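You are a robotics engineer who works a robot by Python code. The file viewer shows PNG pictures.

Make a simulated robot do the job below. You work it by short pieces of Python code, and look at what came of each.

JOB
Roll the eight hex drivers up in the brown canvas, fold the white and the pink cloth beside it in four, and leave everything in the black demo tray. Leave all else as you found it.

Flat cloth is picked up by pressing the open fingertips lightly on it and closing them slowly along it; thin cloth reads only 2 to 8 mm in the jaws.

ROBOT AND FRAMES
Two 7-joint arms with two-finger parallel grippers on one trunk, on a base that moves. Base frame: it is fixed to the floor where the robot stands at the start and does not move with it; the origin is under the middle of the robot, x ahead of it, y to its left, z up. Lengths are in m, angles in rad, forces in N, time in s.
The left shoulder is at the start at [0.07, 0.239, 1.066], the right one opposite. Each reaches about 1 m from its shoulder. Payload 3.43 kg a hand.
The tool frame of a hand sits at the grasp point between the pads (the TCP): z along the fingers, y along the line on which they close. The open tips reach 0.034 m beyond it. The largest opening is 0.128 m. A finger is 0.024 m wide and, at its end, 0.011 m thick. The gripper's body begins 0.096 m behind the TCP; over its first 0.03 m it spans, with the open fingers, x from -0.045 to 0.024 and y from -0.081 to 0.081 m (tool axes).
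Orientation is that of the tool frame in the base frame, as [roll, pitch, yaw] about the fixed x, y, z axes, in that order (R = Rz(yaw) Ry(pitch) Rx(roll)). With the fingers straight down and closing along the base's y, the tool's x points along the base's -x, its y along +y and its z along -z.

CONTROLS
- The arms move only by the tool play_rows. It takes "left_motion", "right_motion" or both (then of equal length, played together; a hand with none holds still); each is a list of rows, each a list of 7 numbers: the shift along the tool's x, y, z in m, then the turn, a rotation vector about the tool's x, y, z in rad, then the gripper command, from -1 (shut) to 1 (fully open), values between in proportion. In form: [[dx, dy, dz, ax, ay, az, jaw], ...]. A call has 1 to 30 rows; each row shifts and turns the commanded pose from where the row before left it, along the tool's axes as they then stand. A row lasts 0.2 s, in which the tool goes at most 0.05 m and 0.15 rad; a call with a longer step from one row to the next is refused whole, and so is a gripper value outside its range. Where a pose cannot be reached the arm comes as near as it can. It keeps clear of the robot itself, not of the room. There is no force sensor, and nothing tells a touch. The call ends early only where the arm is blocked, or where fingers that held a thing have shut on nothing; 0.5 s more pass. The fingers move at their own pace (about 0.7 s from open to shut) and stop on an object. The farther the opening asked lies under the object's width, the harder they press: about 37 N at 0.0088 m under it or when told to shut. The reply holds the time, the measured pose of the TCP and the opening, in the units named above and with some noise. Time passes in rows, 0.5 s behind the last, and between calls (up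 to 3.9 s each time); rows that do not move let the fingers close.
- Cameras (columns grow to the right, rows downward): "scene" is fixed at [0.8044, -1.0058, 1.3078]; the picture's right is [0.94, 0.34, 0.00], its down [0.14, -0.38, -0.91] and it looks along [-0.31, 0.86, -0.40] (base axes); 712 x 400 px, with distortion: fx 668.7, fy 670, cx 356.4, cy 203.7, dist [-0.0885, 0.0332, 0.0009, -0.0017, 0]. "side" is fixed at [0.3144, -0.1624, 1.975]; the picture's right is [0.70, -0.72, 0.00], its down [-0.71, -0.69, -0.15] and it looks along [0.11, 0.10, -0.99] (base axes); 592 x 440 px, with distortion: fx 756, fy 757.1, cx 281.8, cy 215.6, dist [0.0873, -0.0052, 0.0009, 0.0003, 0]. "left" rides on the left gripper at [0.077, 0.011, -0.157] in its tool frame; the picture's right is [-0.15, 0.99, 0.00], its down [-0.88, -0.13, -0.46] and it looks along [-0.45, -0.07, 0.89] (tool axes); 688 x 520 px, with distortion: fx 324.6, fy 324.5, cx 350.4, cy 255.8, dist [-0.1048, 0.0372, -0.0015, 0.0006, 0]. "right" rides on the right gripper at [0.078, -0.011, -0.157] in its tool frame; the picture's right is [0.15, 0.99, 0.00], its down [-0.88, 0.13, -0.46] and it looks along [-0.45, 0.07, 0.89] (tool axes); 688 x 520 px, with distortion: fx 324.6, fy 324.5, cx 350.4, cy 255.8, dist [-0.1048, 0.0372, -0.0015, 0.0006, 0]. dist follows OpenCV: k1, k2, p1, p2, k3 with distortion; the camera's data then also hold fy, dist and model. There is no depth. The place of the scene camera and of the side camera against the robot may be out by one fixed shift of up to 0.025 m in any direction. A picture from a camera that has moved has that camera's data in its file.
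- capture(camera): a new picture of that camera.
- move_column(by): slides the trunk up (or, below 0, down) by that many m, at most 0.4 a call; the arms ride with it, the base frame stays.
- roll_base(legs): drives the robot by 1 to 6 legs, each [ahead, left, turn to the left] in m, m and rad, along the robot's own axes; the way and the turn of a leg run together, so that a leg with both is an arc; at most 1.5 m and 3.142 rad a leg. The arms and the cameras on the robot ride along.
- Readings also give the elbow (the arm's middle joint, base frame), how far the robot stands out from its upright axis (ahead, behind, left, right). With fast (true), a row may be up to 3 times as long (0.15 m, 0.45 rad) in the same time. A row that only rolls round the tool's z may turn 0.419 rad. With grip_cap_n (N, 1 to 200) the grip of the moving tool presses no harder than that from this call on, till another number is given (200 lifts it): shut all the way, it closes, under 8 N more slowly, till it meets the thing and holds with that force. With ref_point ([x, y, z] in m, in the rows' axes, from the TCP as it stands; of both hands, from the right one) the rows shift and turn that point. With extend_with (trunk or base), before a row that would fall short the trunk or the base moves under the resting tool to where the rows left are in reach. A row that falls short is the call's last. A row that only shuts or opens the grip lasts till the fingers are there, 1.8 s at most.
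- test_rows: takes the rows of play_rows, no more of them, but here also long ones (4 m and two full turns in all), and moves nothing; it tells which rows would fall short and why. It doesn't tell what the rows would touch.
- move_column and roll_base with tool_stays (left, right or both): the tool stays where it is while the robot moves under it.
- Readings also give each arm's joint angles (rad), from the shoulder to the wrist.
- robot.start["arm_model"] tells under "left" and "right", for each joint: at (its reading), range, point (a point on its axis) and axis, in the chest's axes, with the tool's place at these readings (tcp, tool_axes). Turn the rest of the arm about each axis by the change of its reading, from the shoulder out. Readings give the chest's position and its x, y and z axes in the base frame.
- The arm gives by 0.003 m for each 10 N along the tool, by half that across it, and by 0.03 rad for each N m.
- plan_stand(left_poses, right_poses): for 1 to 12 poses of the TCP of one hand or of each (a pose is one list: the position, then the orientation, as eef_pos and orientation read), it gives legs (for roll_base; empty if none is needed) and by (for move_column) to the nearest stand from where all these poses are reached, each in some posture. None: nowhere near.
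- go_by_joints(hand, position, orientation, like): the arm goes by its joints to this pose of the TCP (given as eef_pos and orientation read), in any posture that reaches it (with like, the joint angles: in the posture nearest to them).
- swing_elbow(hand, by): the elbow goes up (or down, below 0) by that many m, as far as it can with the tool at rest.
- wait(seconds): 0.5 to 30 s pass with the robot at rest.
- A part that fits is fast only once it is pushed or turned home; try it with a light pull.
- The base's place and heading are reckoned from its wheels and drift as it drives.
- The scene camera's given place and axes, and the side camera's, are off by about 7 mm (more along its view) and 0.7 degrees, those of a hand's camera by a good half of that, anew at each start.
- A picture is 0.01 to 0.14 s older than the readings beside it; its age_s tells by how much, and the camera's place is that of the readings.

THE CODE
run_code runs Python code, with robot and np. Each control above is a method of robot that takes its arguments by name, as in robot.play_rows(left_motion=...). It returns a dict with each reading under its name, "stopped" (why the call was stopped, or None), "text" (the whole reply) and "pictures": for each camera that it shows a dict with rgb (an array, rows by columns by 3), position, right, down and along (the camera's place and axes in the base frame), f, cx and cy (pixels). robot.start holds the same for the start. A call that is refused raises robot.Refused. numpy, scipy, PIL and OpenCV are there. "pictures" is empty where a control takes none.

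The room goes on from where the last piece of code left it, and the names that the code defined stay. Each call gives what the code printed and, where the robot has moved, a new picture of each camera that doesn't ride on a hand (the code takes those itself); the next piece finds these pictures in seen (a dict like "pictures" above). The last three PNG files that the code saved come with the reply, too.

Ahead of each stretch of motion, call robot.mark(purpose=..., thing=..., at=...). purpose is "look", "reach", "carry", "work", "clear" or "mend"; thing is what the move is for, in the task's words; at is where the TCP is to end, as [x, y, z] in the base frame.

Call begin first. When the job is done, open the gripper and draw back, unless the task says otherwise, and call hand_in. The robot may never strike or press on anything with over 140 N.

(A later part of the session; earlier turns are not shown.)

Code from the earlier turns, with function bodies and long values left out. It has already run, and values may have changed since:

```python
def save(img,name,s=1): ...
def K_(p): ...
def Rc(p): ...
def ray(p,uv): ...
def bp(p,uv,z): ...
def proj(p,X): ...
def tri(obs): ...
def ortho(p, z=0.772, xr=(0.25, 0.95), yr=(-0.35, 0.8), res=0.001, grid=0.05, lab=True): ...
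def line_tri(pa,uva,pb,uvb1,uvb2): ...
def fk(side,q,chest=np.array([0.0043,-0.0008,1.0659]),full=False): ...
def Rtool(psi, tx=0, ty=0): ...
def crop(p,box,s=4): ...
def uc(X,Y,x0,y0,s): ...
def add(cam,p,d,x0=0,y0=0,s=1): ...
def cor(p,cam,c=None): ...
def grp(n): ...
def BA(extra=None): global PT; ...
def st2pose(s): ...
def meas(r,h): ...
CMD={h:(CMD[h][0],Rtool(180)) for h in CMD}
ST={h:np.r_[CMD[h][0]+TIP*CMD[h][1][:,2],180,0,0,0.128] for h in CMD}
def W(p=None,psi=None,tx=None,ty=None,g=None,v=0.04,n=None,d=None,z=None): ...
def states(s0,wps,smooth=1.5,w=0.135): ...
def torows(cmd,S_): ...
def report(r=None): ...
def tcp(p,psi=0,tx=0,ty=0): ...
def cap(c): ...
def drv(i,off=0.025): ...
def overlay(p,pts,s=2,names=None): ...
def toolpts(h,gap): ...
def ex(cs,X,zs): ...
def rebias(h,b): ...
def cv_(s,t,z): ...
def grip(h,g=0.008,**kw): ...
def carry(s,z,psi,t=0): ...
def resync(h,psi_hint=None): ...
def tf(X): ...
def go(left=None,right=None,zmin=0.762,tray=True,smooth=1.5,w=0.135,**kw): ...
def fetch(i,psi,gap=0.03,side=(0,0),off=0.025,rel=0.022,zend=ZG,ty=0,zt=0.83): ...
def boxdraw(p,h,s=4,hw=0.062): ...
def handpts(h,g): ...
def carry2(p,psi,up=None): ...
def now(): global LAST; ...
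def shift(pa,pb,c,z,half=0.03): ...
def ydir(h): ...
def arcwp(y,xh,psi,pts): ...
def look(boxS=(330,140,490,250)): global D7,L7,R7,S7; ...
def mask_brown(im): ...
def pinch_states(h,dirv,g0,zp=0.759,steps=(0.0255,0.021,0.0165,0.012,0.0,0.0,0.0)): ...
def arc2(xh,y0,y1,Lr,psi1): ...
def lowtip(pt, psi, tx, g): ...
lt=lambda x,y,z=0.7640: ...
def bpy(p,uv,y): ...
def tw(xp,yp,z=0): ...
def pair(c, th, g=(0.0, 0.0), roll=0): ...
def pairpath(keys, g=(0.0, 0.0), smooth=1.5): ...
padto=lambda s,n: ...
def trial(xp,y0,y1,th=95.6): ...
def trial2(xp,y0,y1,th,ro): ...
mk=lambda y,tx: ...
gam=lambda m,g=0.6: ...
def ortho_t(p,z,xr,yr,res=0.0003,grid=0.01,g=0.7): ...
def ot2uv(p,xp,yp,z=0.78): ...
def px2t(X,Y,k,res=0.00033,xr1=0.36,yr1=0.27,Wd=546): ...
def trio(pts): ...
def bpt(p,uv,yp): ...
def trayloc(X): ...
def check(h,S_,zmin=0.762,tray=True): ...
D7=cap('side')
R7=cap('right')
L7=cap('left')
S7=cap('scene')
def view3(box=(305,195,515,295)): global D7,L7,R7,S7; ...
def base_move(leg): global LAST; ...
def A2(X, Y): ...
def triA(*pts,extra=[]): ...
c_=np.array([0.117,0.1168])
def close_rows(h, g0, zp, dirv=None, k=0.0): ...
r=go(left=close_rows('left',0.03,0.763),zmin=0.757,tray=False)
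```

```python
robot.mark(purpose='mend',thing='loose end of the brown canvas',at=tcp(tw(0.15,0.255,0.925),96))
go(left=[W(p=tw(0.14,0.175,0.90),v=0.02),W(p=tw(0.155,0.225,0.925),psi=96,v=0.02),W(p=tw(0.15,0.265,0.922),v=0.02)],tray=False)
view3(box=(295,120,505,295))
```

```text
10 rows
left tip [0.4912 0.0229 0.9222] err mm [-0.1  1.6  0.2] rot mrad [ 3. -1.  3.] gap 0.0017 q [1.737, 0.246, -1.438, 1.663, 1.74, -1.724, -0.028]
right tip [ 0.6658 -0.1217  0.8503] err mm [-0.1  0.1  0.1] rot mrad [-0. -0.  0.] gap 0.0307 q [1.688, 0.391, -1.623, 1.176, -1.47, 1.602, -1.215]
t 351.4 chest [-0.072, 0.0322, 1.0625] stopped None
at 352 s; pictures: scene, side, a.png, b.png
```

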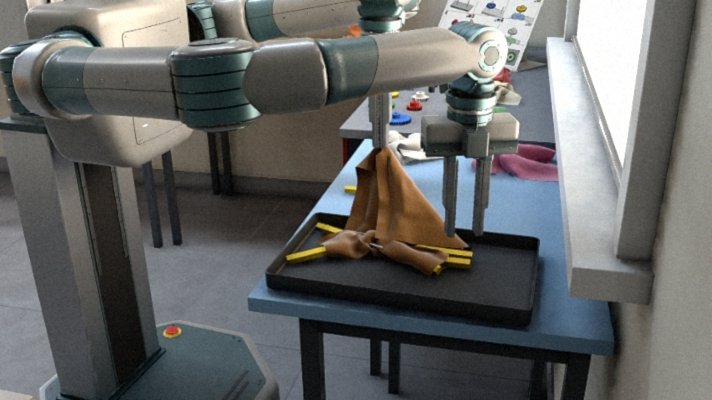

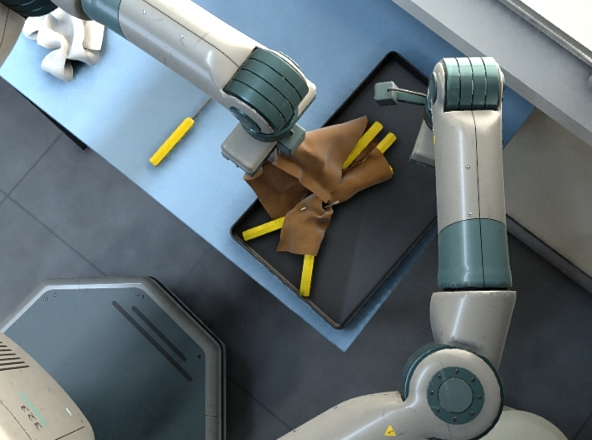

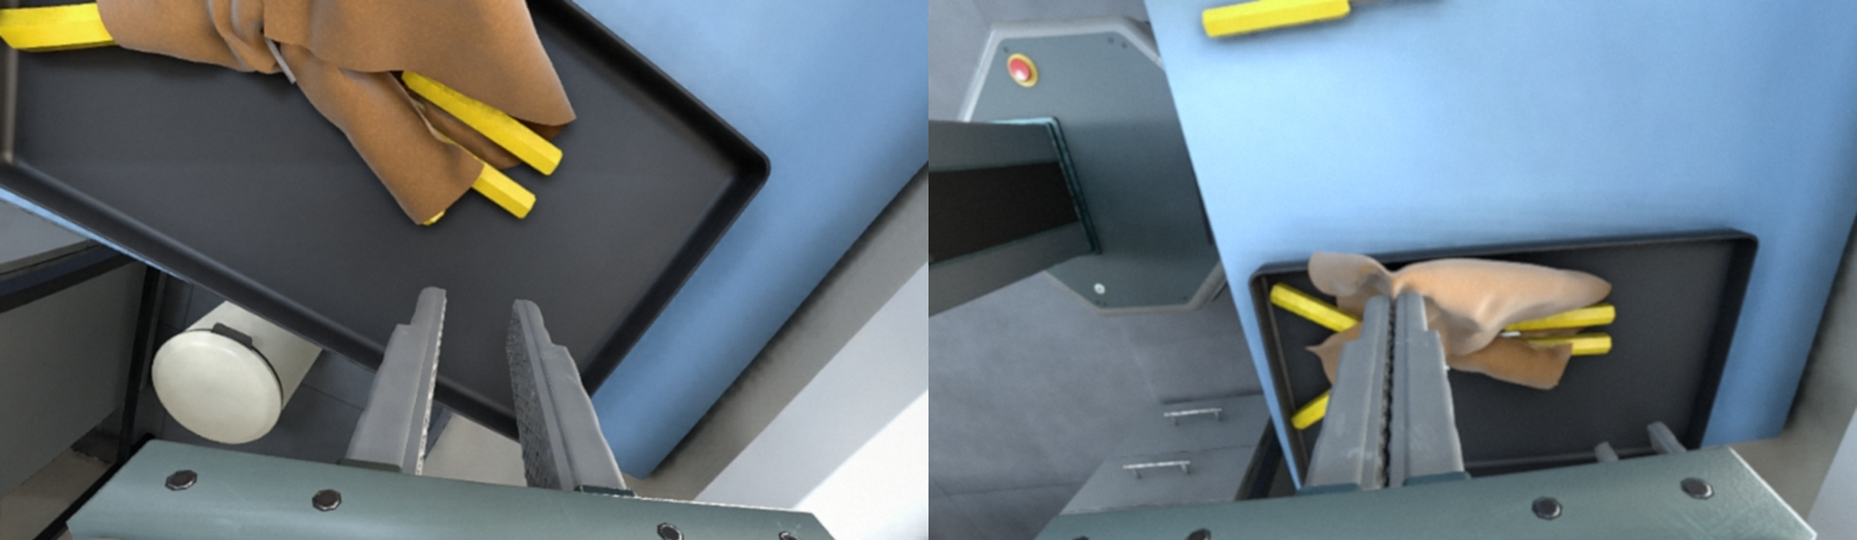

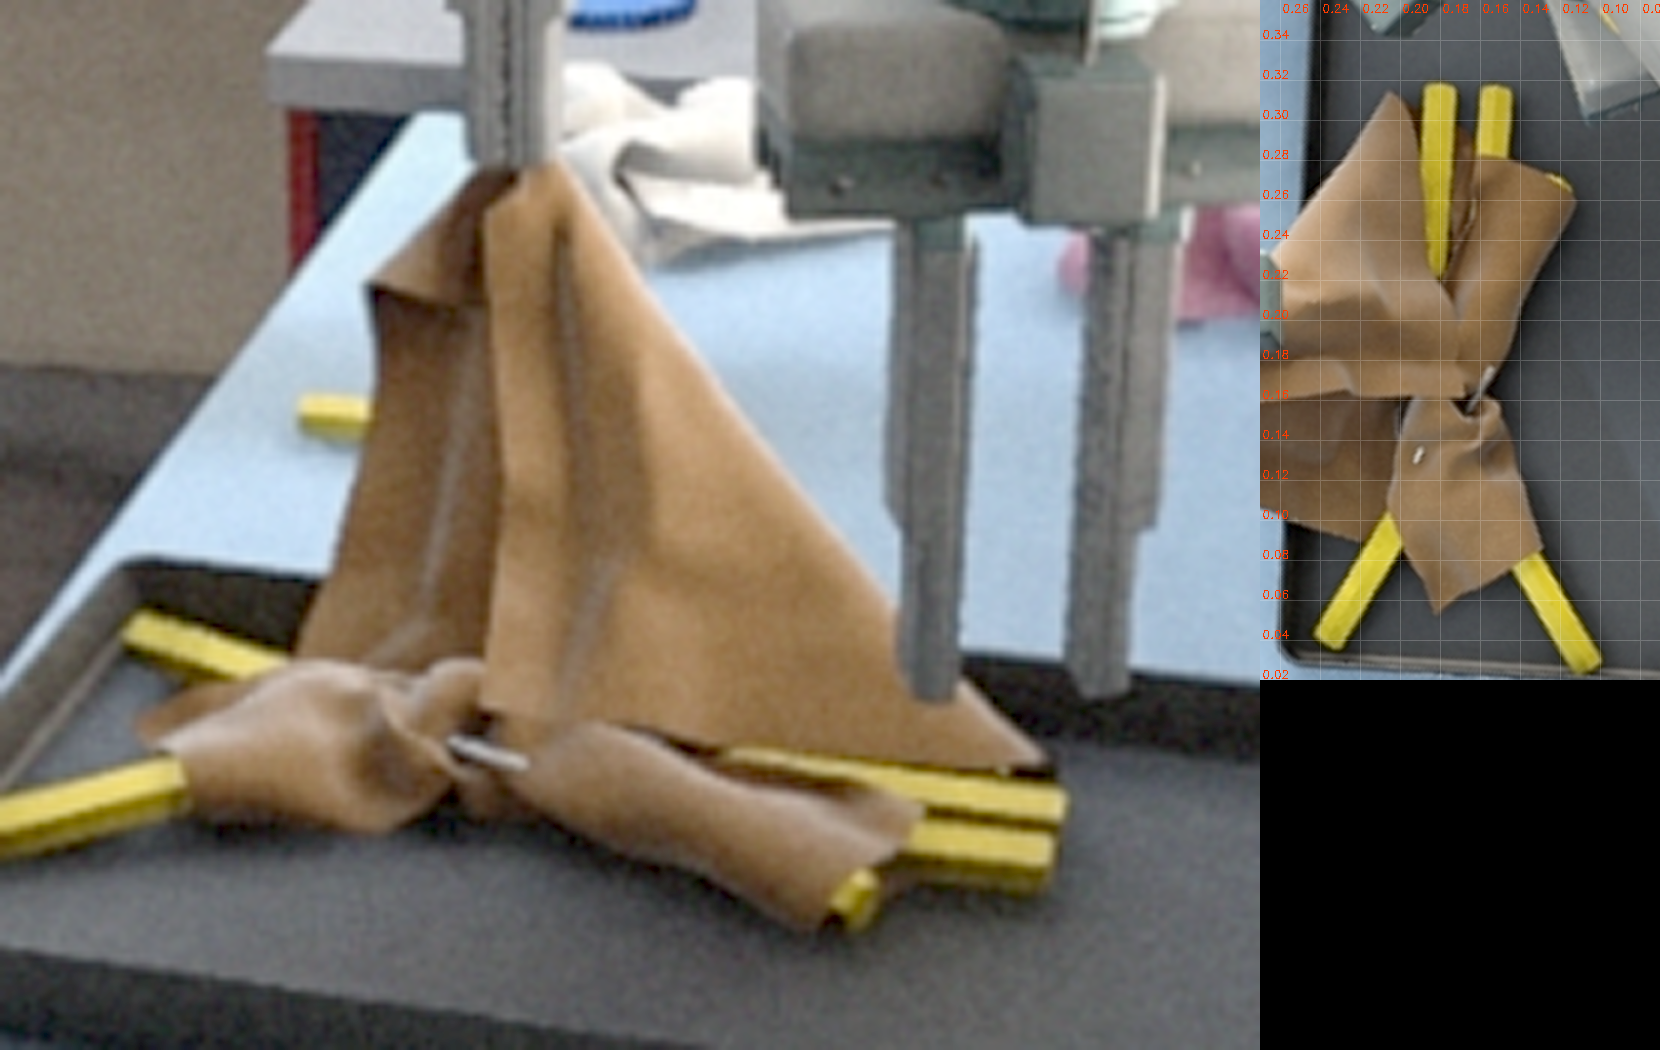

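```python
robot.mark(purpose='mend',thing='loose end of the brown canvas',at=tcp(tw(0.135,0.39,0.772),96))
go(left=[W(p=tw(0.15,0.32,0.895),v=0.02),W(p=tw(0.145,0.37,0.835),v=0.02),W(p=tw(0.135,0.392,0.785),v=0.018),W(p=tw(0.135,0.39,0.77),v=0.01),W(d=[0,0,0.002],g=0.03,n=2),W(z=0.81,v=0.02),W(p=tw(0.08,0.31,0.84),psi=140,g=0.026,v=0.035)],
   right=[W(n=8),W(p=tw(0.30,0.17,0.85),psi=183,ty=3,g=0.026)],tray=False,smooth=1.2)
def view4(box=(275,160,505,300),xr=(0.0,0.40),yr=(0.05,0.46)):
    global R7,L7,S7,D7
    R7=cap('right');L7=cap('left');S7=cap('scene');D7=cap('side')
    save(np.hstack([R7['rgb'][:400],L7['rgb'][:400]]),'a.png',1.35)
    a=gam(crop(S7,box,4)); b=ortho_t(D7,0.775,xr,yr,res=0.0005,grid=0.02)
    H=max(a.shape[0],b.shape[0]); pad=lambda m:np.pad(m,((0,H-m.shape[0]),(0,0),(0,0)))
    save(np.hstack([pad(a),pad(b)]),'b.png')
view4()
```

```text
23 rows
left tip [0.4173 0.06   0.8396] err mm [ 0.   0.9 -0.4] rot mrad [ 1. -3. -3.] gap 0.0267 q [1.602, 0.367, -1.492, 2.011, 1.627, -1.639, 0.941]
right tip [ 0.6495 -0.0583  0.8497] err mm [-0.3  0.5 -0.3] rot mrad [-3. -0.  0.] gap 0.0277 q [1.651, 0.279, -1.578, 1.131, -1.471, 1.649, -2.334]
t 357.7 chest [-0.0721, 0.0326, 1.0713] stopped None
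at 358 s; pictures: scene, side, a.png, b.png
```

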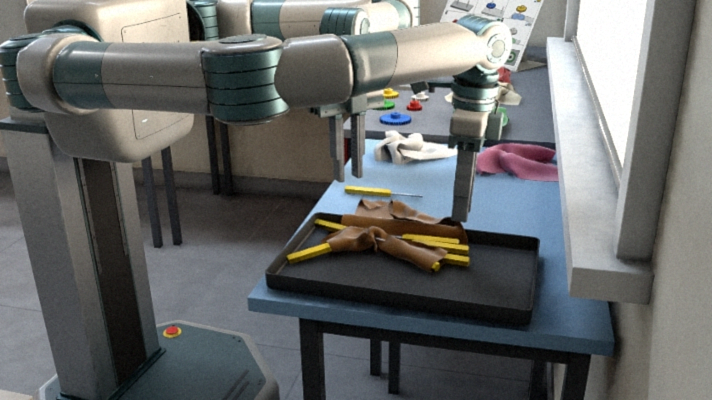

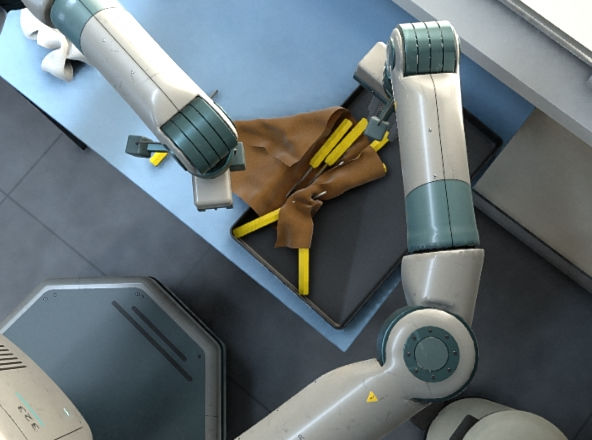

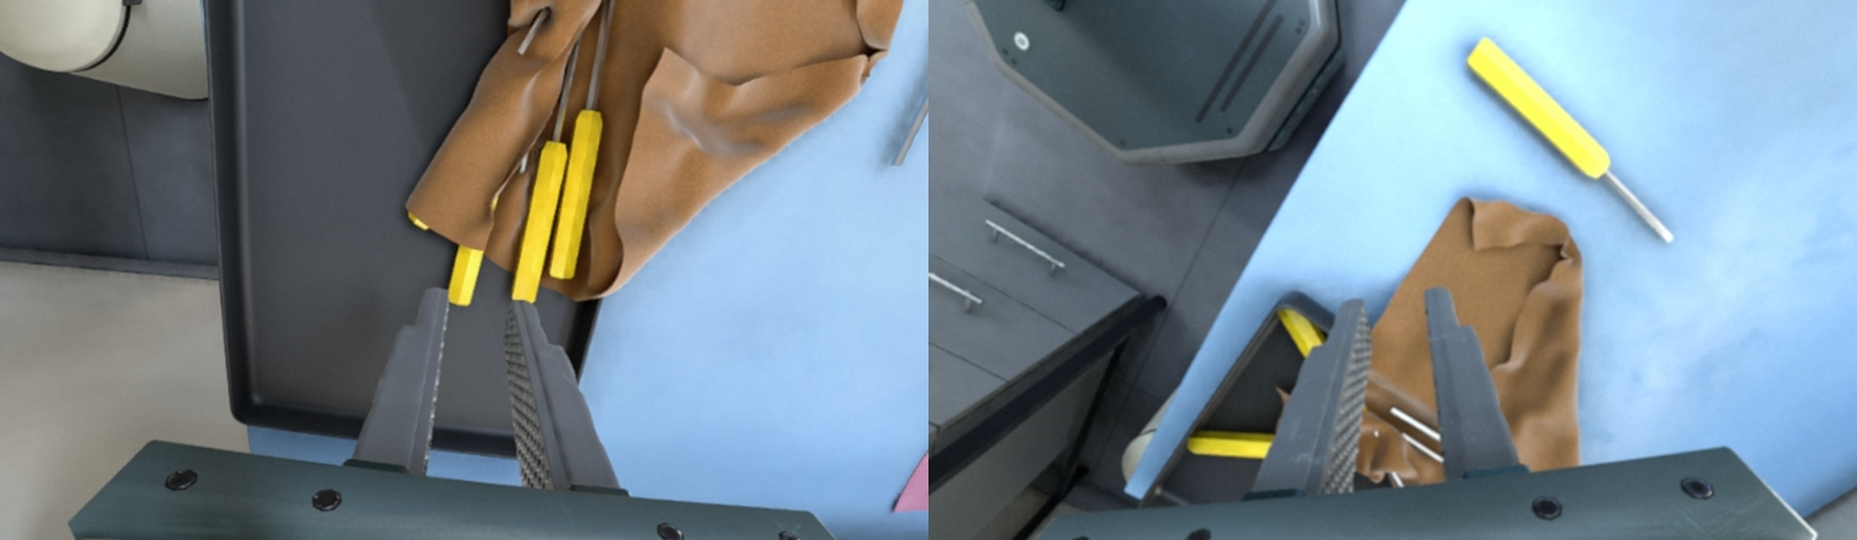

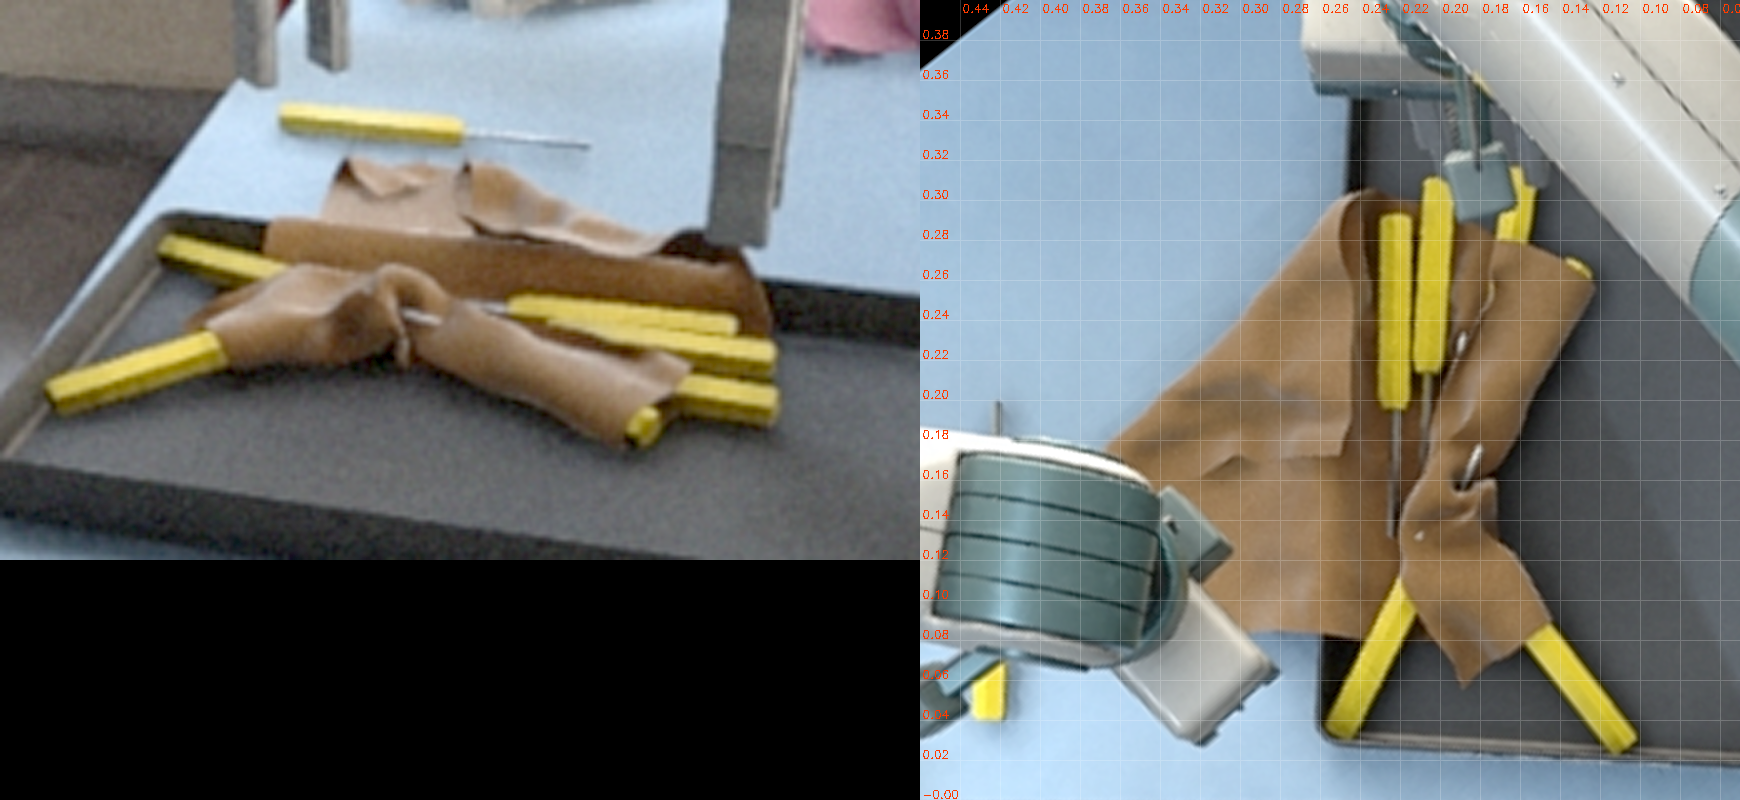

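```python
def sd(X,Y,xr1=0.40,yr1=0.46,X0=920,res=0.0005,z=0.775): return (D7,proj(D7,tw(xr1-Y*res,yr1-(X-X0)*res,z)))
def sc(X,Y,box=(275,160),s=4): return (S7,uc(X,Y,*box,s))
def tri_t(*obs):
    X,e=tri(list(obs)); return tf(X).round(4),[tuple(x) for x in e]
print('D3 butt',tri_t(sd(1337,732),sc(165,247),A2(1285,313)))
print('D3 at flap',tri_t(sd(1408,590),sc(280,275)))
print('D3 tip',tri_t(sd(1479,448),sc(437,323),A2(521,52)))
print('D1 butt',tri_t(sd(1626,746),sc(50,400),A2(1190,443)))
print('D1 at flap',tri_t(sd(1537,634),sc(222,350)))
print('B1 butt',tri_t(sd(1520,170),sc(775,403),A2(460,303)))
print('B1 at flap',tri_t(sd(1513,242),sc(685,392),A2(468,248)))
print('B3 butt',tri_t(sd(1580,266),sc(648,425),A2(418,220)))
save(np.hstack([ortho_t(R7,0.775,(0.13,0.35),(0.10,0.28),res=0.00025,grid=0.01),ortho_t(D7,0.775,(0.01,0.23),(0.09,0.28),res=0.00025,grid=0.01)]),'a.png')
```

```text
D3 butt (array([0.0342, 0.2499, 0.7747]), [(np.float64(0.9), np.float64(0.6)), (np.float64(1.2), np.float64(-0.4)), (np.float64(-1.7), np.float64(-2.2))])
D3 at flap (array([0.0998, 0.2136, 0.7845]), [(np.float64(-0.9), np.float64(2.6)), (np.float64(2.4), np.float64(-0.5))])
D3 tip (array([0.1736, 0.1807, 0.7844]), [(np.float64(-0.7), np.float64(-0.0)), (np.float64(1.1), np.float64(0.0)), (np.float64(-1.5), np.float64(-2.0))])
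D1 butt (array([0.0271, 0.1069, 0.77  ]), [(np.float64(0.0), np.float64(0.2)), (np.float64(0.9), np.float64(0.1)), (np.float64(-1.2), np.float64(-0.3))])
D1 at flap (array([0.0845, 0.152 , 0.7762]), [(np.float64(0.3), np.float64(-1.0)), (np.float64(-1.0), np.float64(0.2))])
B1 butt (array([0.3157, 0.1616, 0.7731]), [(np.float64(-0.7), np.float64(-0.6)), (np.float64(0.5), np.float64(-0.1)), (np.float64(-1.8), np.float64(-1.2))])
B1 at flap (array([0.2795, 0.1642, 0.7728]), [(np.float64(-0.3), np.float64(-0.2)), (np.float64(0.8), np.float64(-0.1)), (np.float64(-0.8), np.float64(-1.7))])
B3 butt (array([0.2672, 0.1318, 0.7732]), [(np.float64(-1.0), np.float64(-0.5)), (np.float64(0.0), np.float64(0.1)), (np.float64(-2.1), np.float64(0.2))])
at 358 s; pictures: a.png
```

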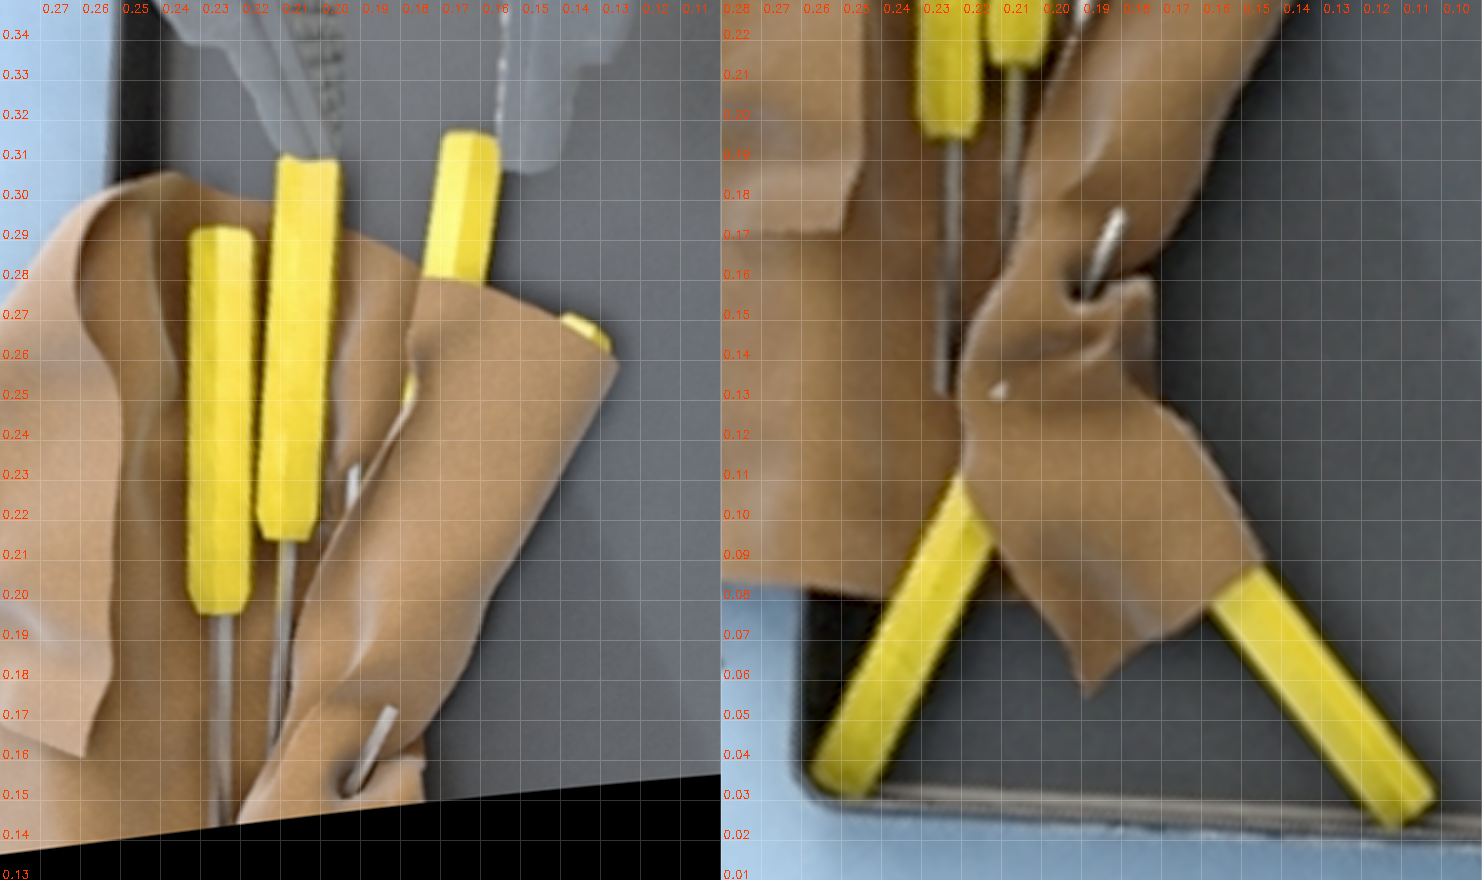

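```python
aL=np.array([0.89,-0.455]); cL=np.array([0.0785,0.2263]); cR=np.array([0.30,0.1633]); aR=np.array([0.995,-0.105])
wl1=[W(p=tw(*cL,0.815),psi=158.6,g=0.025,v=0.035),W(z=0.785,v=0.018),W(z=0.7725,v=0.008)]
wr1=[W(p=tw(*cR,0.81),psi=179.6,ty=0,g=0.026,v=0.02),W(z=0.78,v=0.015),W(z=0.7675,v=0.008)]
wl2=[W(p=tw(*(cL-0.002*aL),0.796),v=0.012),W(p=tw(*(cL-0.075*aL),0.802),v=0.02),W(p=tw(*(cL-0.10*aL),0.83),v=0.025),W(p=tw(0.07,0.44,0.825),psi=183,v=0.04),W(p=tw(0.09,0.462,0.785),psi=185.6,v=0.02),W(z=0.7635,v=0.01)]
wr2=[W(p=tw(*(cR+0.03*aR),0.774),v=0.015),W(p=tw(*(cR+0.062*aR),0.79),v=0.018),W(p=tw(0.372,0.19,0.825),v=0.02),W(p=tw(0.36,0.335,0.82),psi=185.6,v=0.03),W(p=tw(0.36,0.345,0.785),v=0.02),W(z=0.7635,v=0.01)]
go(left=wl1+wl2,right=wr1+wr2,test=True,tray=False)
```

```text
24 rows: right hand would fall short: row 21 (row 21: the arm is stretched; short by 0.012 m and 0.0 rad; no clear posture reaches the last pose from here; it does with the base 0.1 m ahead and 0.0 to the left; it does with the tool turned by [0.401, -0.332, 0.0] rad about the base axes; with extend_with the robot looks for a place from which the rows are in reach)
at 358 s; pictures: scene, side
```

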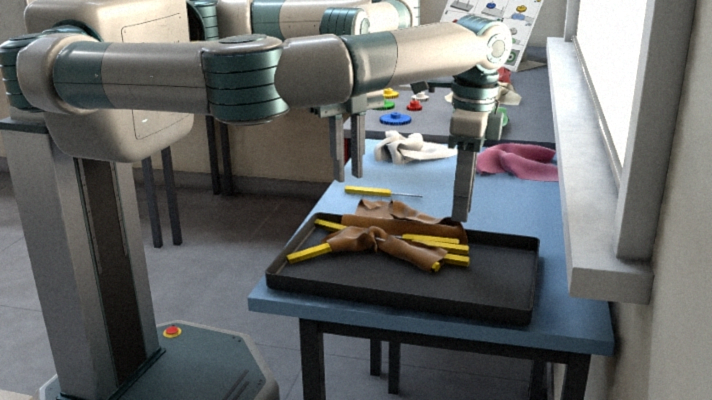

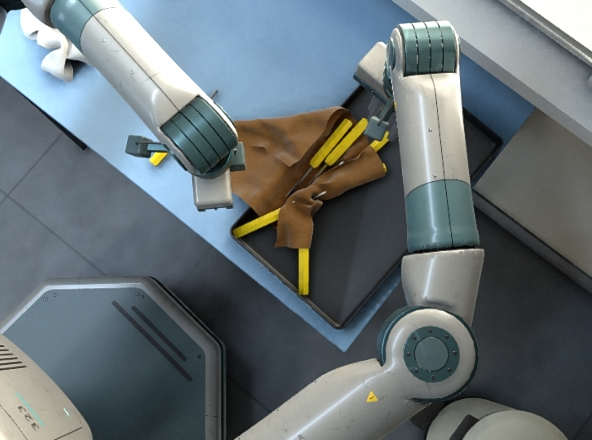

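```python
wr1=[W(p=tw(*cR,0.81),psi=179.6,ty=-13,g=0.026,v=0.02),W(z=0.78,v=0.015),W(z=0.7695,v=0.008)]
wr2=[W(p=tw(*(cR+0.03*aR),0.776),v=0.015),W(p=tw(*(cR+0.066*aR),0.79),v=0.018),W(p=tw(0.378,0.19,0.825),v=0.02),W(p=tw(0.36,0.335,0.82),psi=185.6,v=0.03),W(p=tw(0.36,0.345,0.785),v=0.02),W(z=0.7655,v=0.01)]
def reach_ok(left=None,right=None,smooth=1.5):
    SS={h:(states(ST[h],wp,smooth) if isinstance(wp,list) else wp) for h,wp in(('left',left),('right',right)) if wp is not None}
    N=max(len(s) for s in SS.values()); SS={h:padto(s,N) for h,s in SS.items()}
    k=int(np.ceil(N/30)); idx=list(range(N-1,-1,-k))[::-1]
    t=robot.test_rows(**{h+'_motion':torows(CMD[h],s[idx]) for h,s in SS.items()})['text']
    if 'every row' not in t: print(N,'rows',t)
    return 'every row' in t
if reach_ok(wl1+wl2,wr1+wr2):
    robot.mark(purpose='mend',thing='two tangled hex drivers',at=tcp(tw(*cR,0.7695),179.6,0,-13))
    go(left=wl1,right=wr1,tray=False,zmin=0.765)
    r=go(left=[W(g=0,n=1)],right=[W(g=0,n=1)],smooth=0,tray=False,quiet=True); print(r['left_finger_gap'],r['right_finger_gap'])
    if min(r['left_finger_gap'],r['right_finger_gap'])>0.01:
        go(left=wl2[:3],right=wr2[:3],tray=False)
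view4()
```

```text
8 rows
left tip [ 0.4236 -0.0234  0.7724] err mm [-0.2  0.9 -0.1] rot mrad [-1.  3. -0.] gap 0.0238 q [1.506, 0.173, -1.567, 1.843, 1.503, -1.576, 1.292]
right tip [ 0.6496 -0.0649  0.769 ] err mm [-0.9  0.7 -0.5] rot mrad [-4. -2. -0.] gap 0.0277 q [1.564, 0.414, -1.658, 1.499, -1.782, 1.377, -2.014]
t 359.9 chest [-0.0722, 0.0322, 1.0713] stopped None
0.0158 0.0158
9 rows
left tip [0.3306 0.0129 0.8301] err mm [-0.3  0.5  0.1] rot mrad [ 3. -0. -0.] gap 0.0158 q [1.6, 0.223, -1.497, 2.168, 1.632, -1.623, 1.567]
right tip [ 0.7252 -0.0304  0.8245] err mm [-0.3  1.  -0.5] rot mrad [-4. -0.  1.] gap 0.0158 q [1.623, 0.225, -1.609, 1.098, -1.693, 1.424, -2.246]
t 363.3 chest [-0.0721, 0.0325, 1.0681] stopped None
at 363 s; pictures: scene, side, a.png, b.png
```

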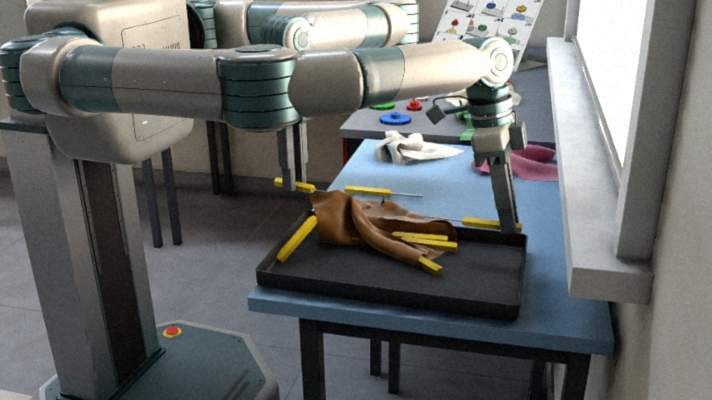

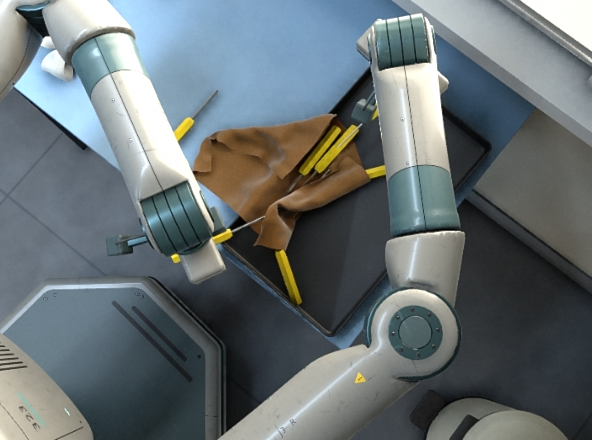

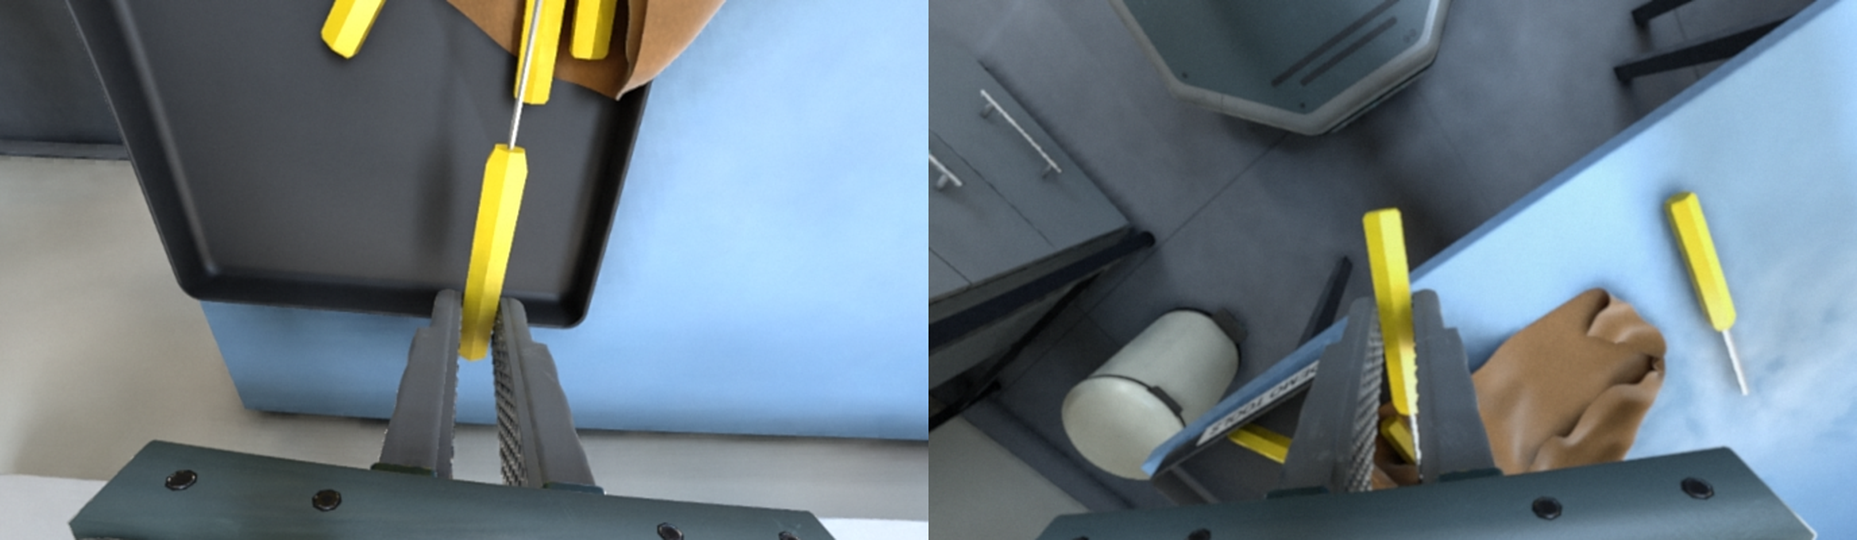

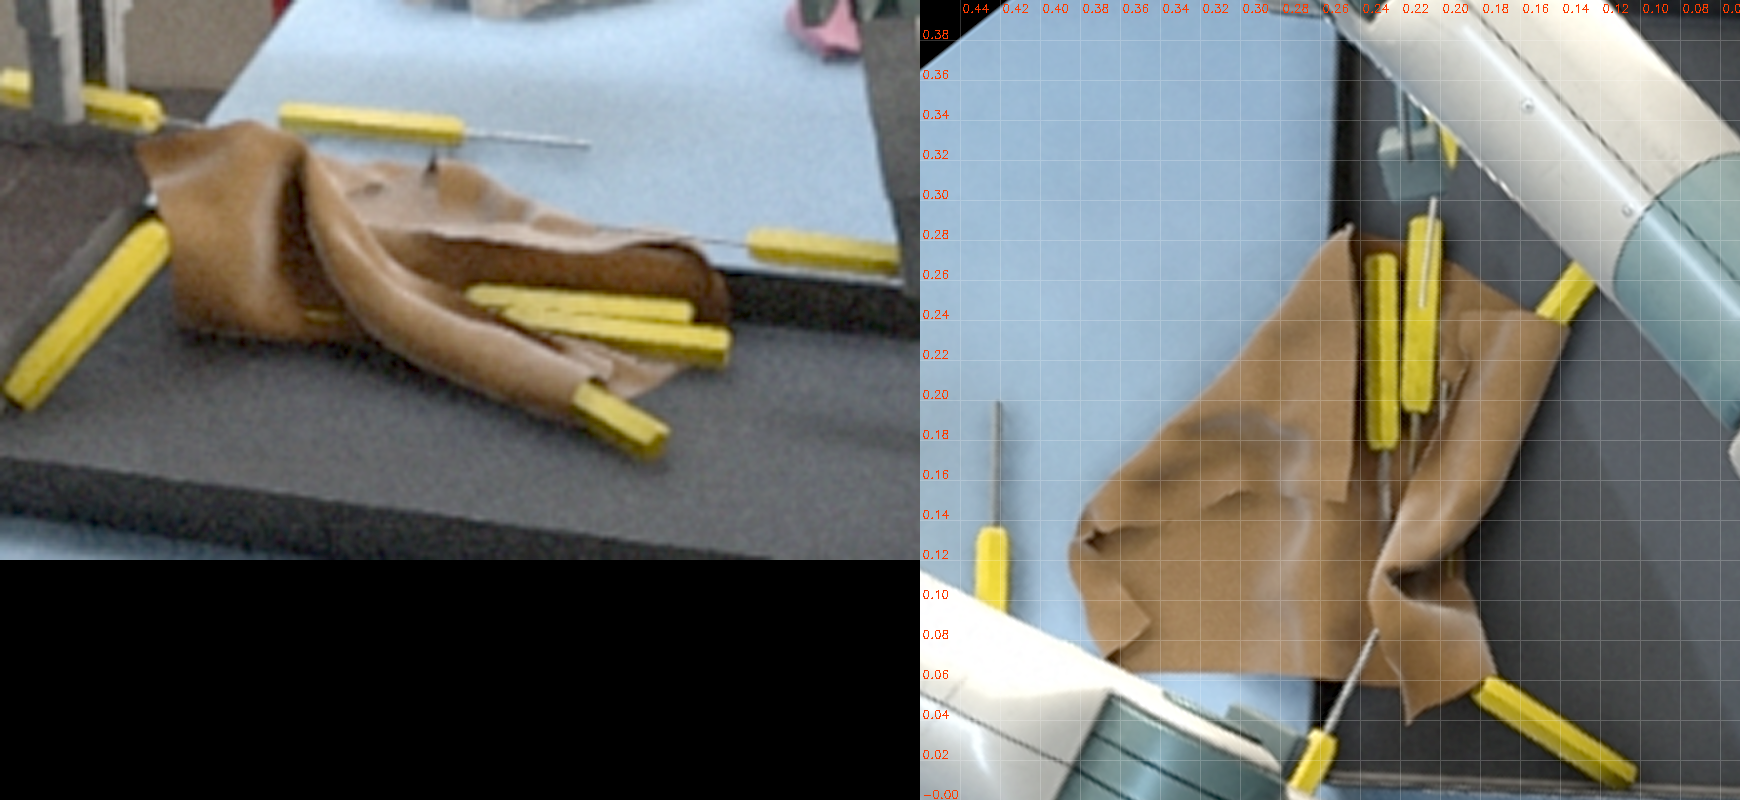

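```python
save(np.hstack([gam(crop(S7,(265,170,395,275),7)),np.pad(gam(crop(D7,(215,185,320,290),7)),((0,0),(0,0),(0,0)))]),'a.png')
save(gam(crop(L7,(180,200,560,400),4)),'b.png')
for nm,p,uv in[('nr',D7,(331,337)),('fr',D7,(493,146)),('nr',S7,(256,270)),('fr',S7,(522,306)),('fl',S7,(527,236))]: print(nm,tf(bp(p,uv,0.788)))
print(tf(ST['left'][:3]))
```

```text
nr [0.0015 0.0336 0.788 ]
fr [0.3961 0.0167 0.788 ]
nr [0.0013 0.0337 0.788 ]
fr [0.4008 0.0165 0.788 ]
fl [0.4061 0.2397 0.788 ]
[-0.0105  0.2718  0.83  ]
at 363 s; pictures: a.png, b.png
```

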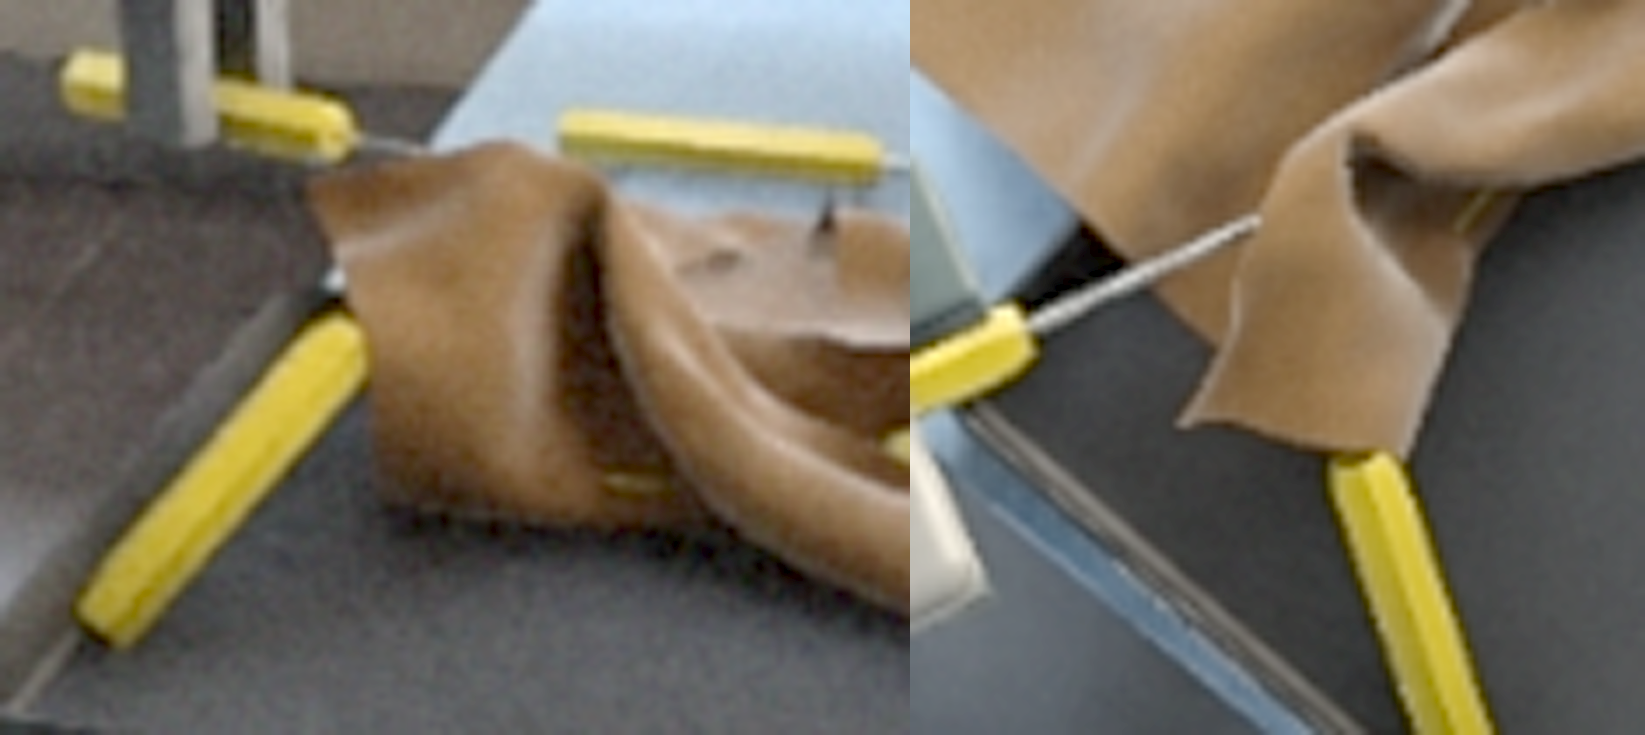

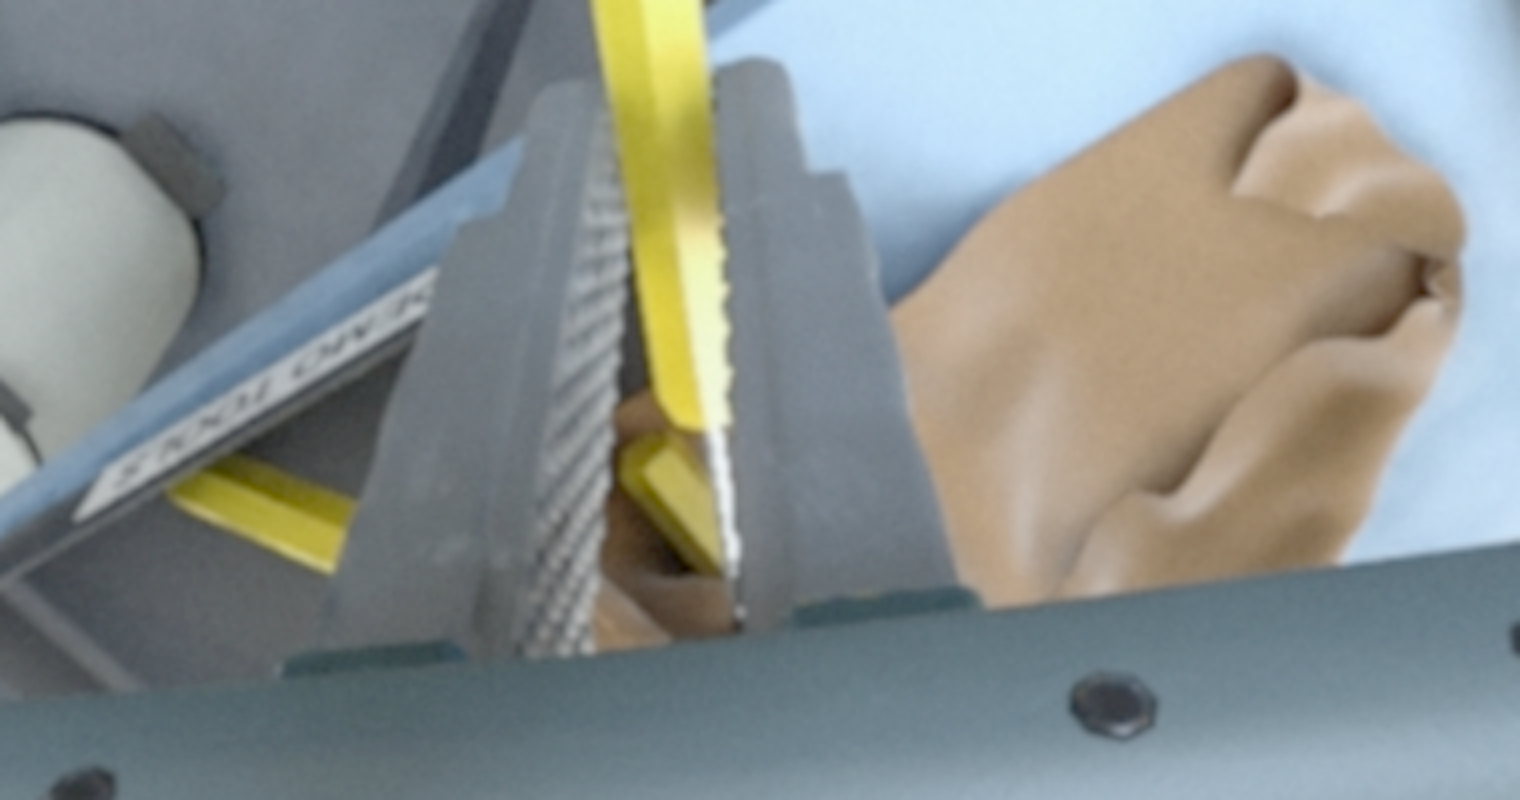

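```python
TRAYC=np.array([[0.015,0.2655],[0.001,0.0335],[0.398,0.0135],[0.409,0.2425]])
robot.mark(purpose='mend',thing='hex driver drawn out of the roll',at=tcp(tw(0.36,0.345,0.7655),185.6,0,-13))
go(right=[W(p=tw(0.365,0.335,0.82),psi=185.6,v=0.035),W(p=tw(0.36,0.355,0.785),v=0.02),W(z=0.7655,v=0.01),W(d=[0,0,0.001],g=0.027,n=2)],quiet=True,smooth=1)
robot.mark(purpose='mend',thing='tangled hex driver',at=tcp(tw(0.255,0.135,0.77),150))
go(right=[W(z=0.805,v=0.025),W(p=tw(0.33,0.27,0.835),psi=175,v=0.04),W(p=tw(0.262,0.132,0.825),psi=150,ty=-8,tx=-5,v=0.04)])
view4()
save(np.hstack([ortho_t(R7,0.775,(0.10,0.32),(0.08,0.28),res=0.00025,grid=0.01),ortho_t(D7,0.775,(0.10,0.32),(0.08,0.28),res=0.00025,grid=0.01)]),'c.png')
```

```text
10 rows
left tip [0.3306 0.013  0.8301] err mm [-0.3  0.6  0.1] rot mrad [ 3. -0. -0.] gap 0.0158 q [1.6, 0.225, -1.497, 2.168, 1.632, -1.623, 1.566]
right tip [ 0.6158 -0.1003  0.8242] err mm [ 0.2 -0.1 -0.7] rot mrad [ 1.  2. -0.] gap 0.0267 q [1.651, 0.454, -1.627, 1.555, -1.665, 1.564, -1.511]
t 369.4 chest [-0.0724, 0.0323, 1.0681] stopped None
at 369 s; pictures: scene, side, a.png, b.png, c.png
```

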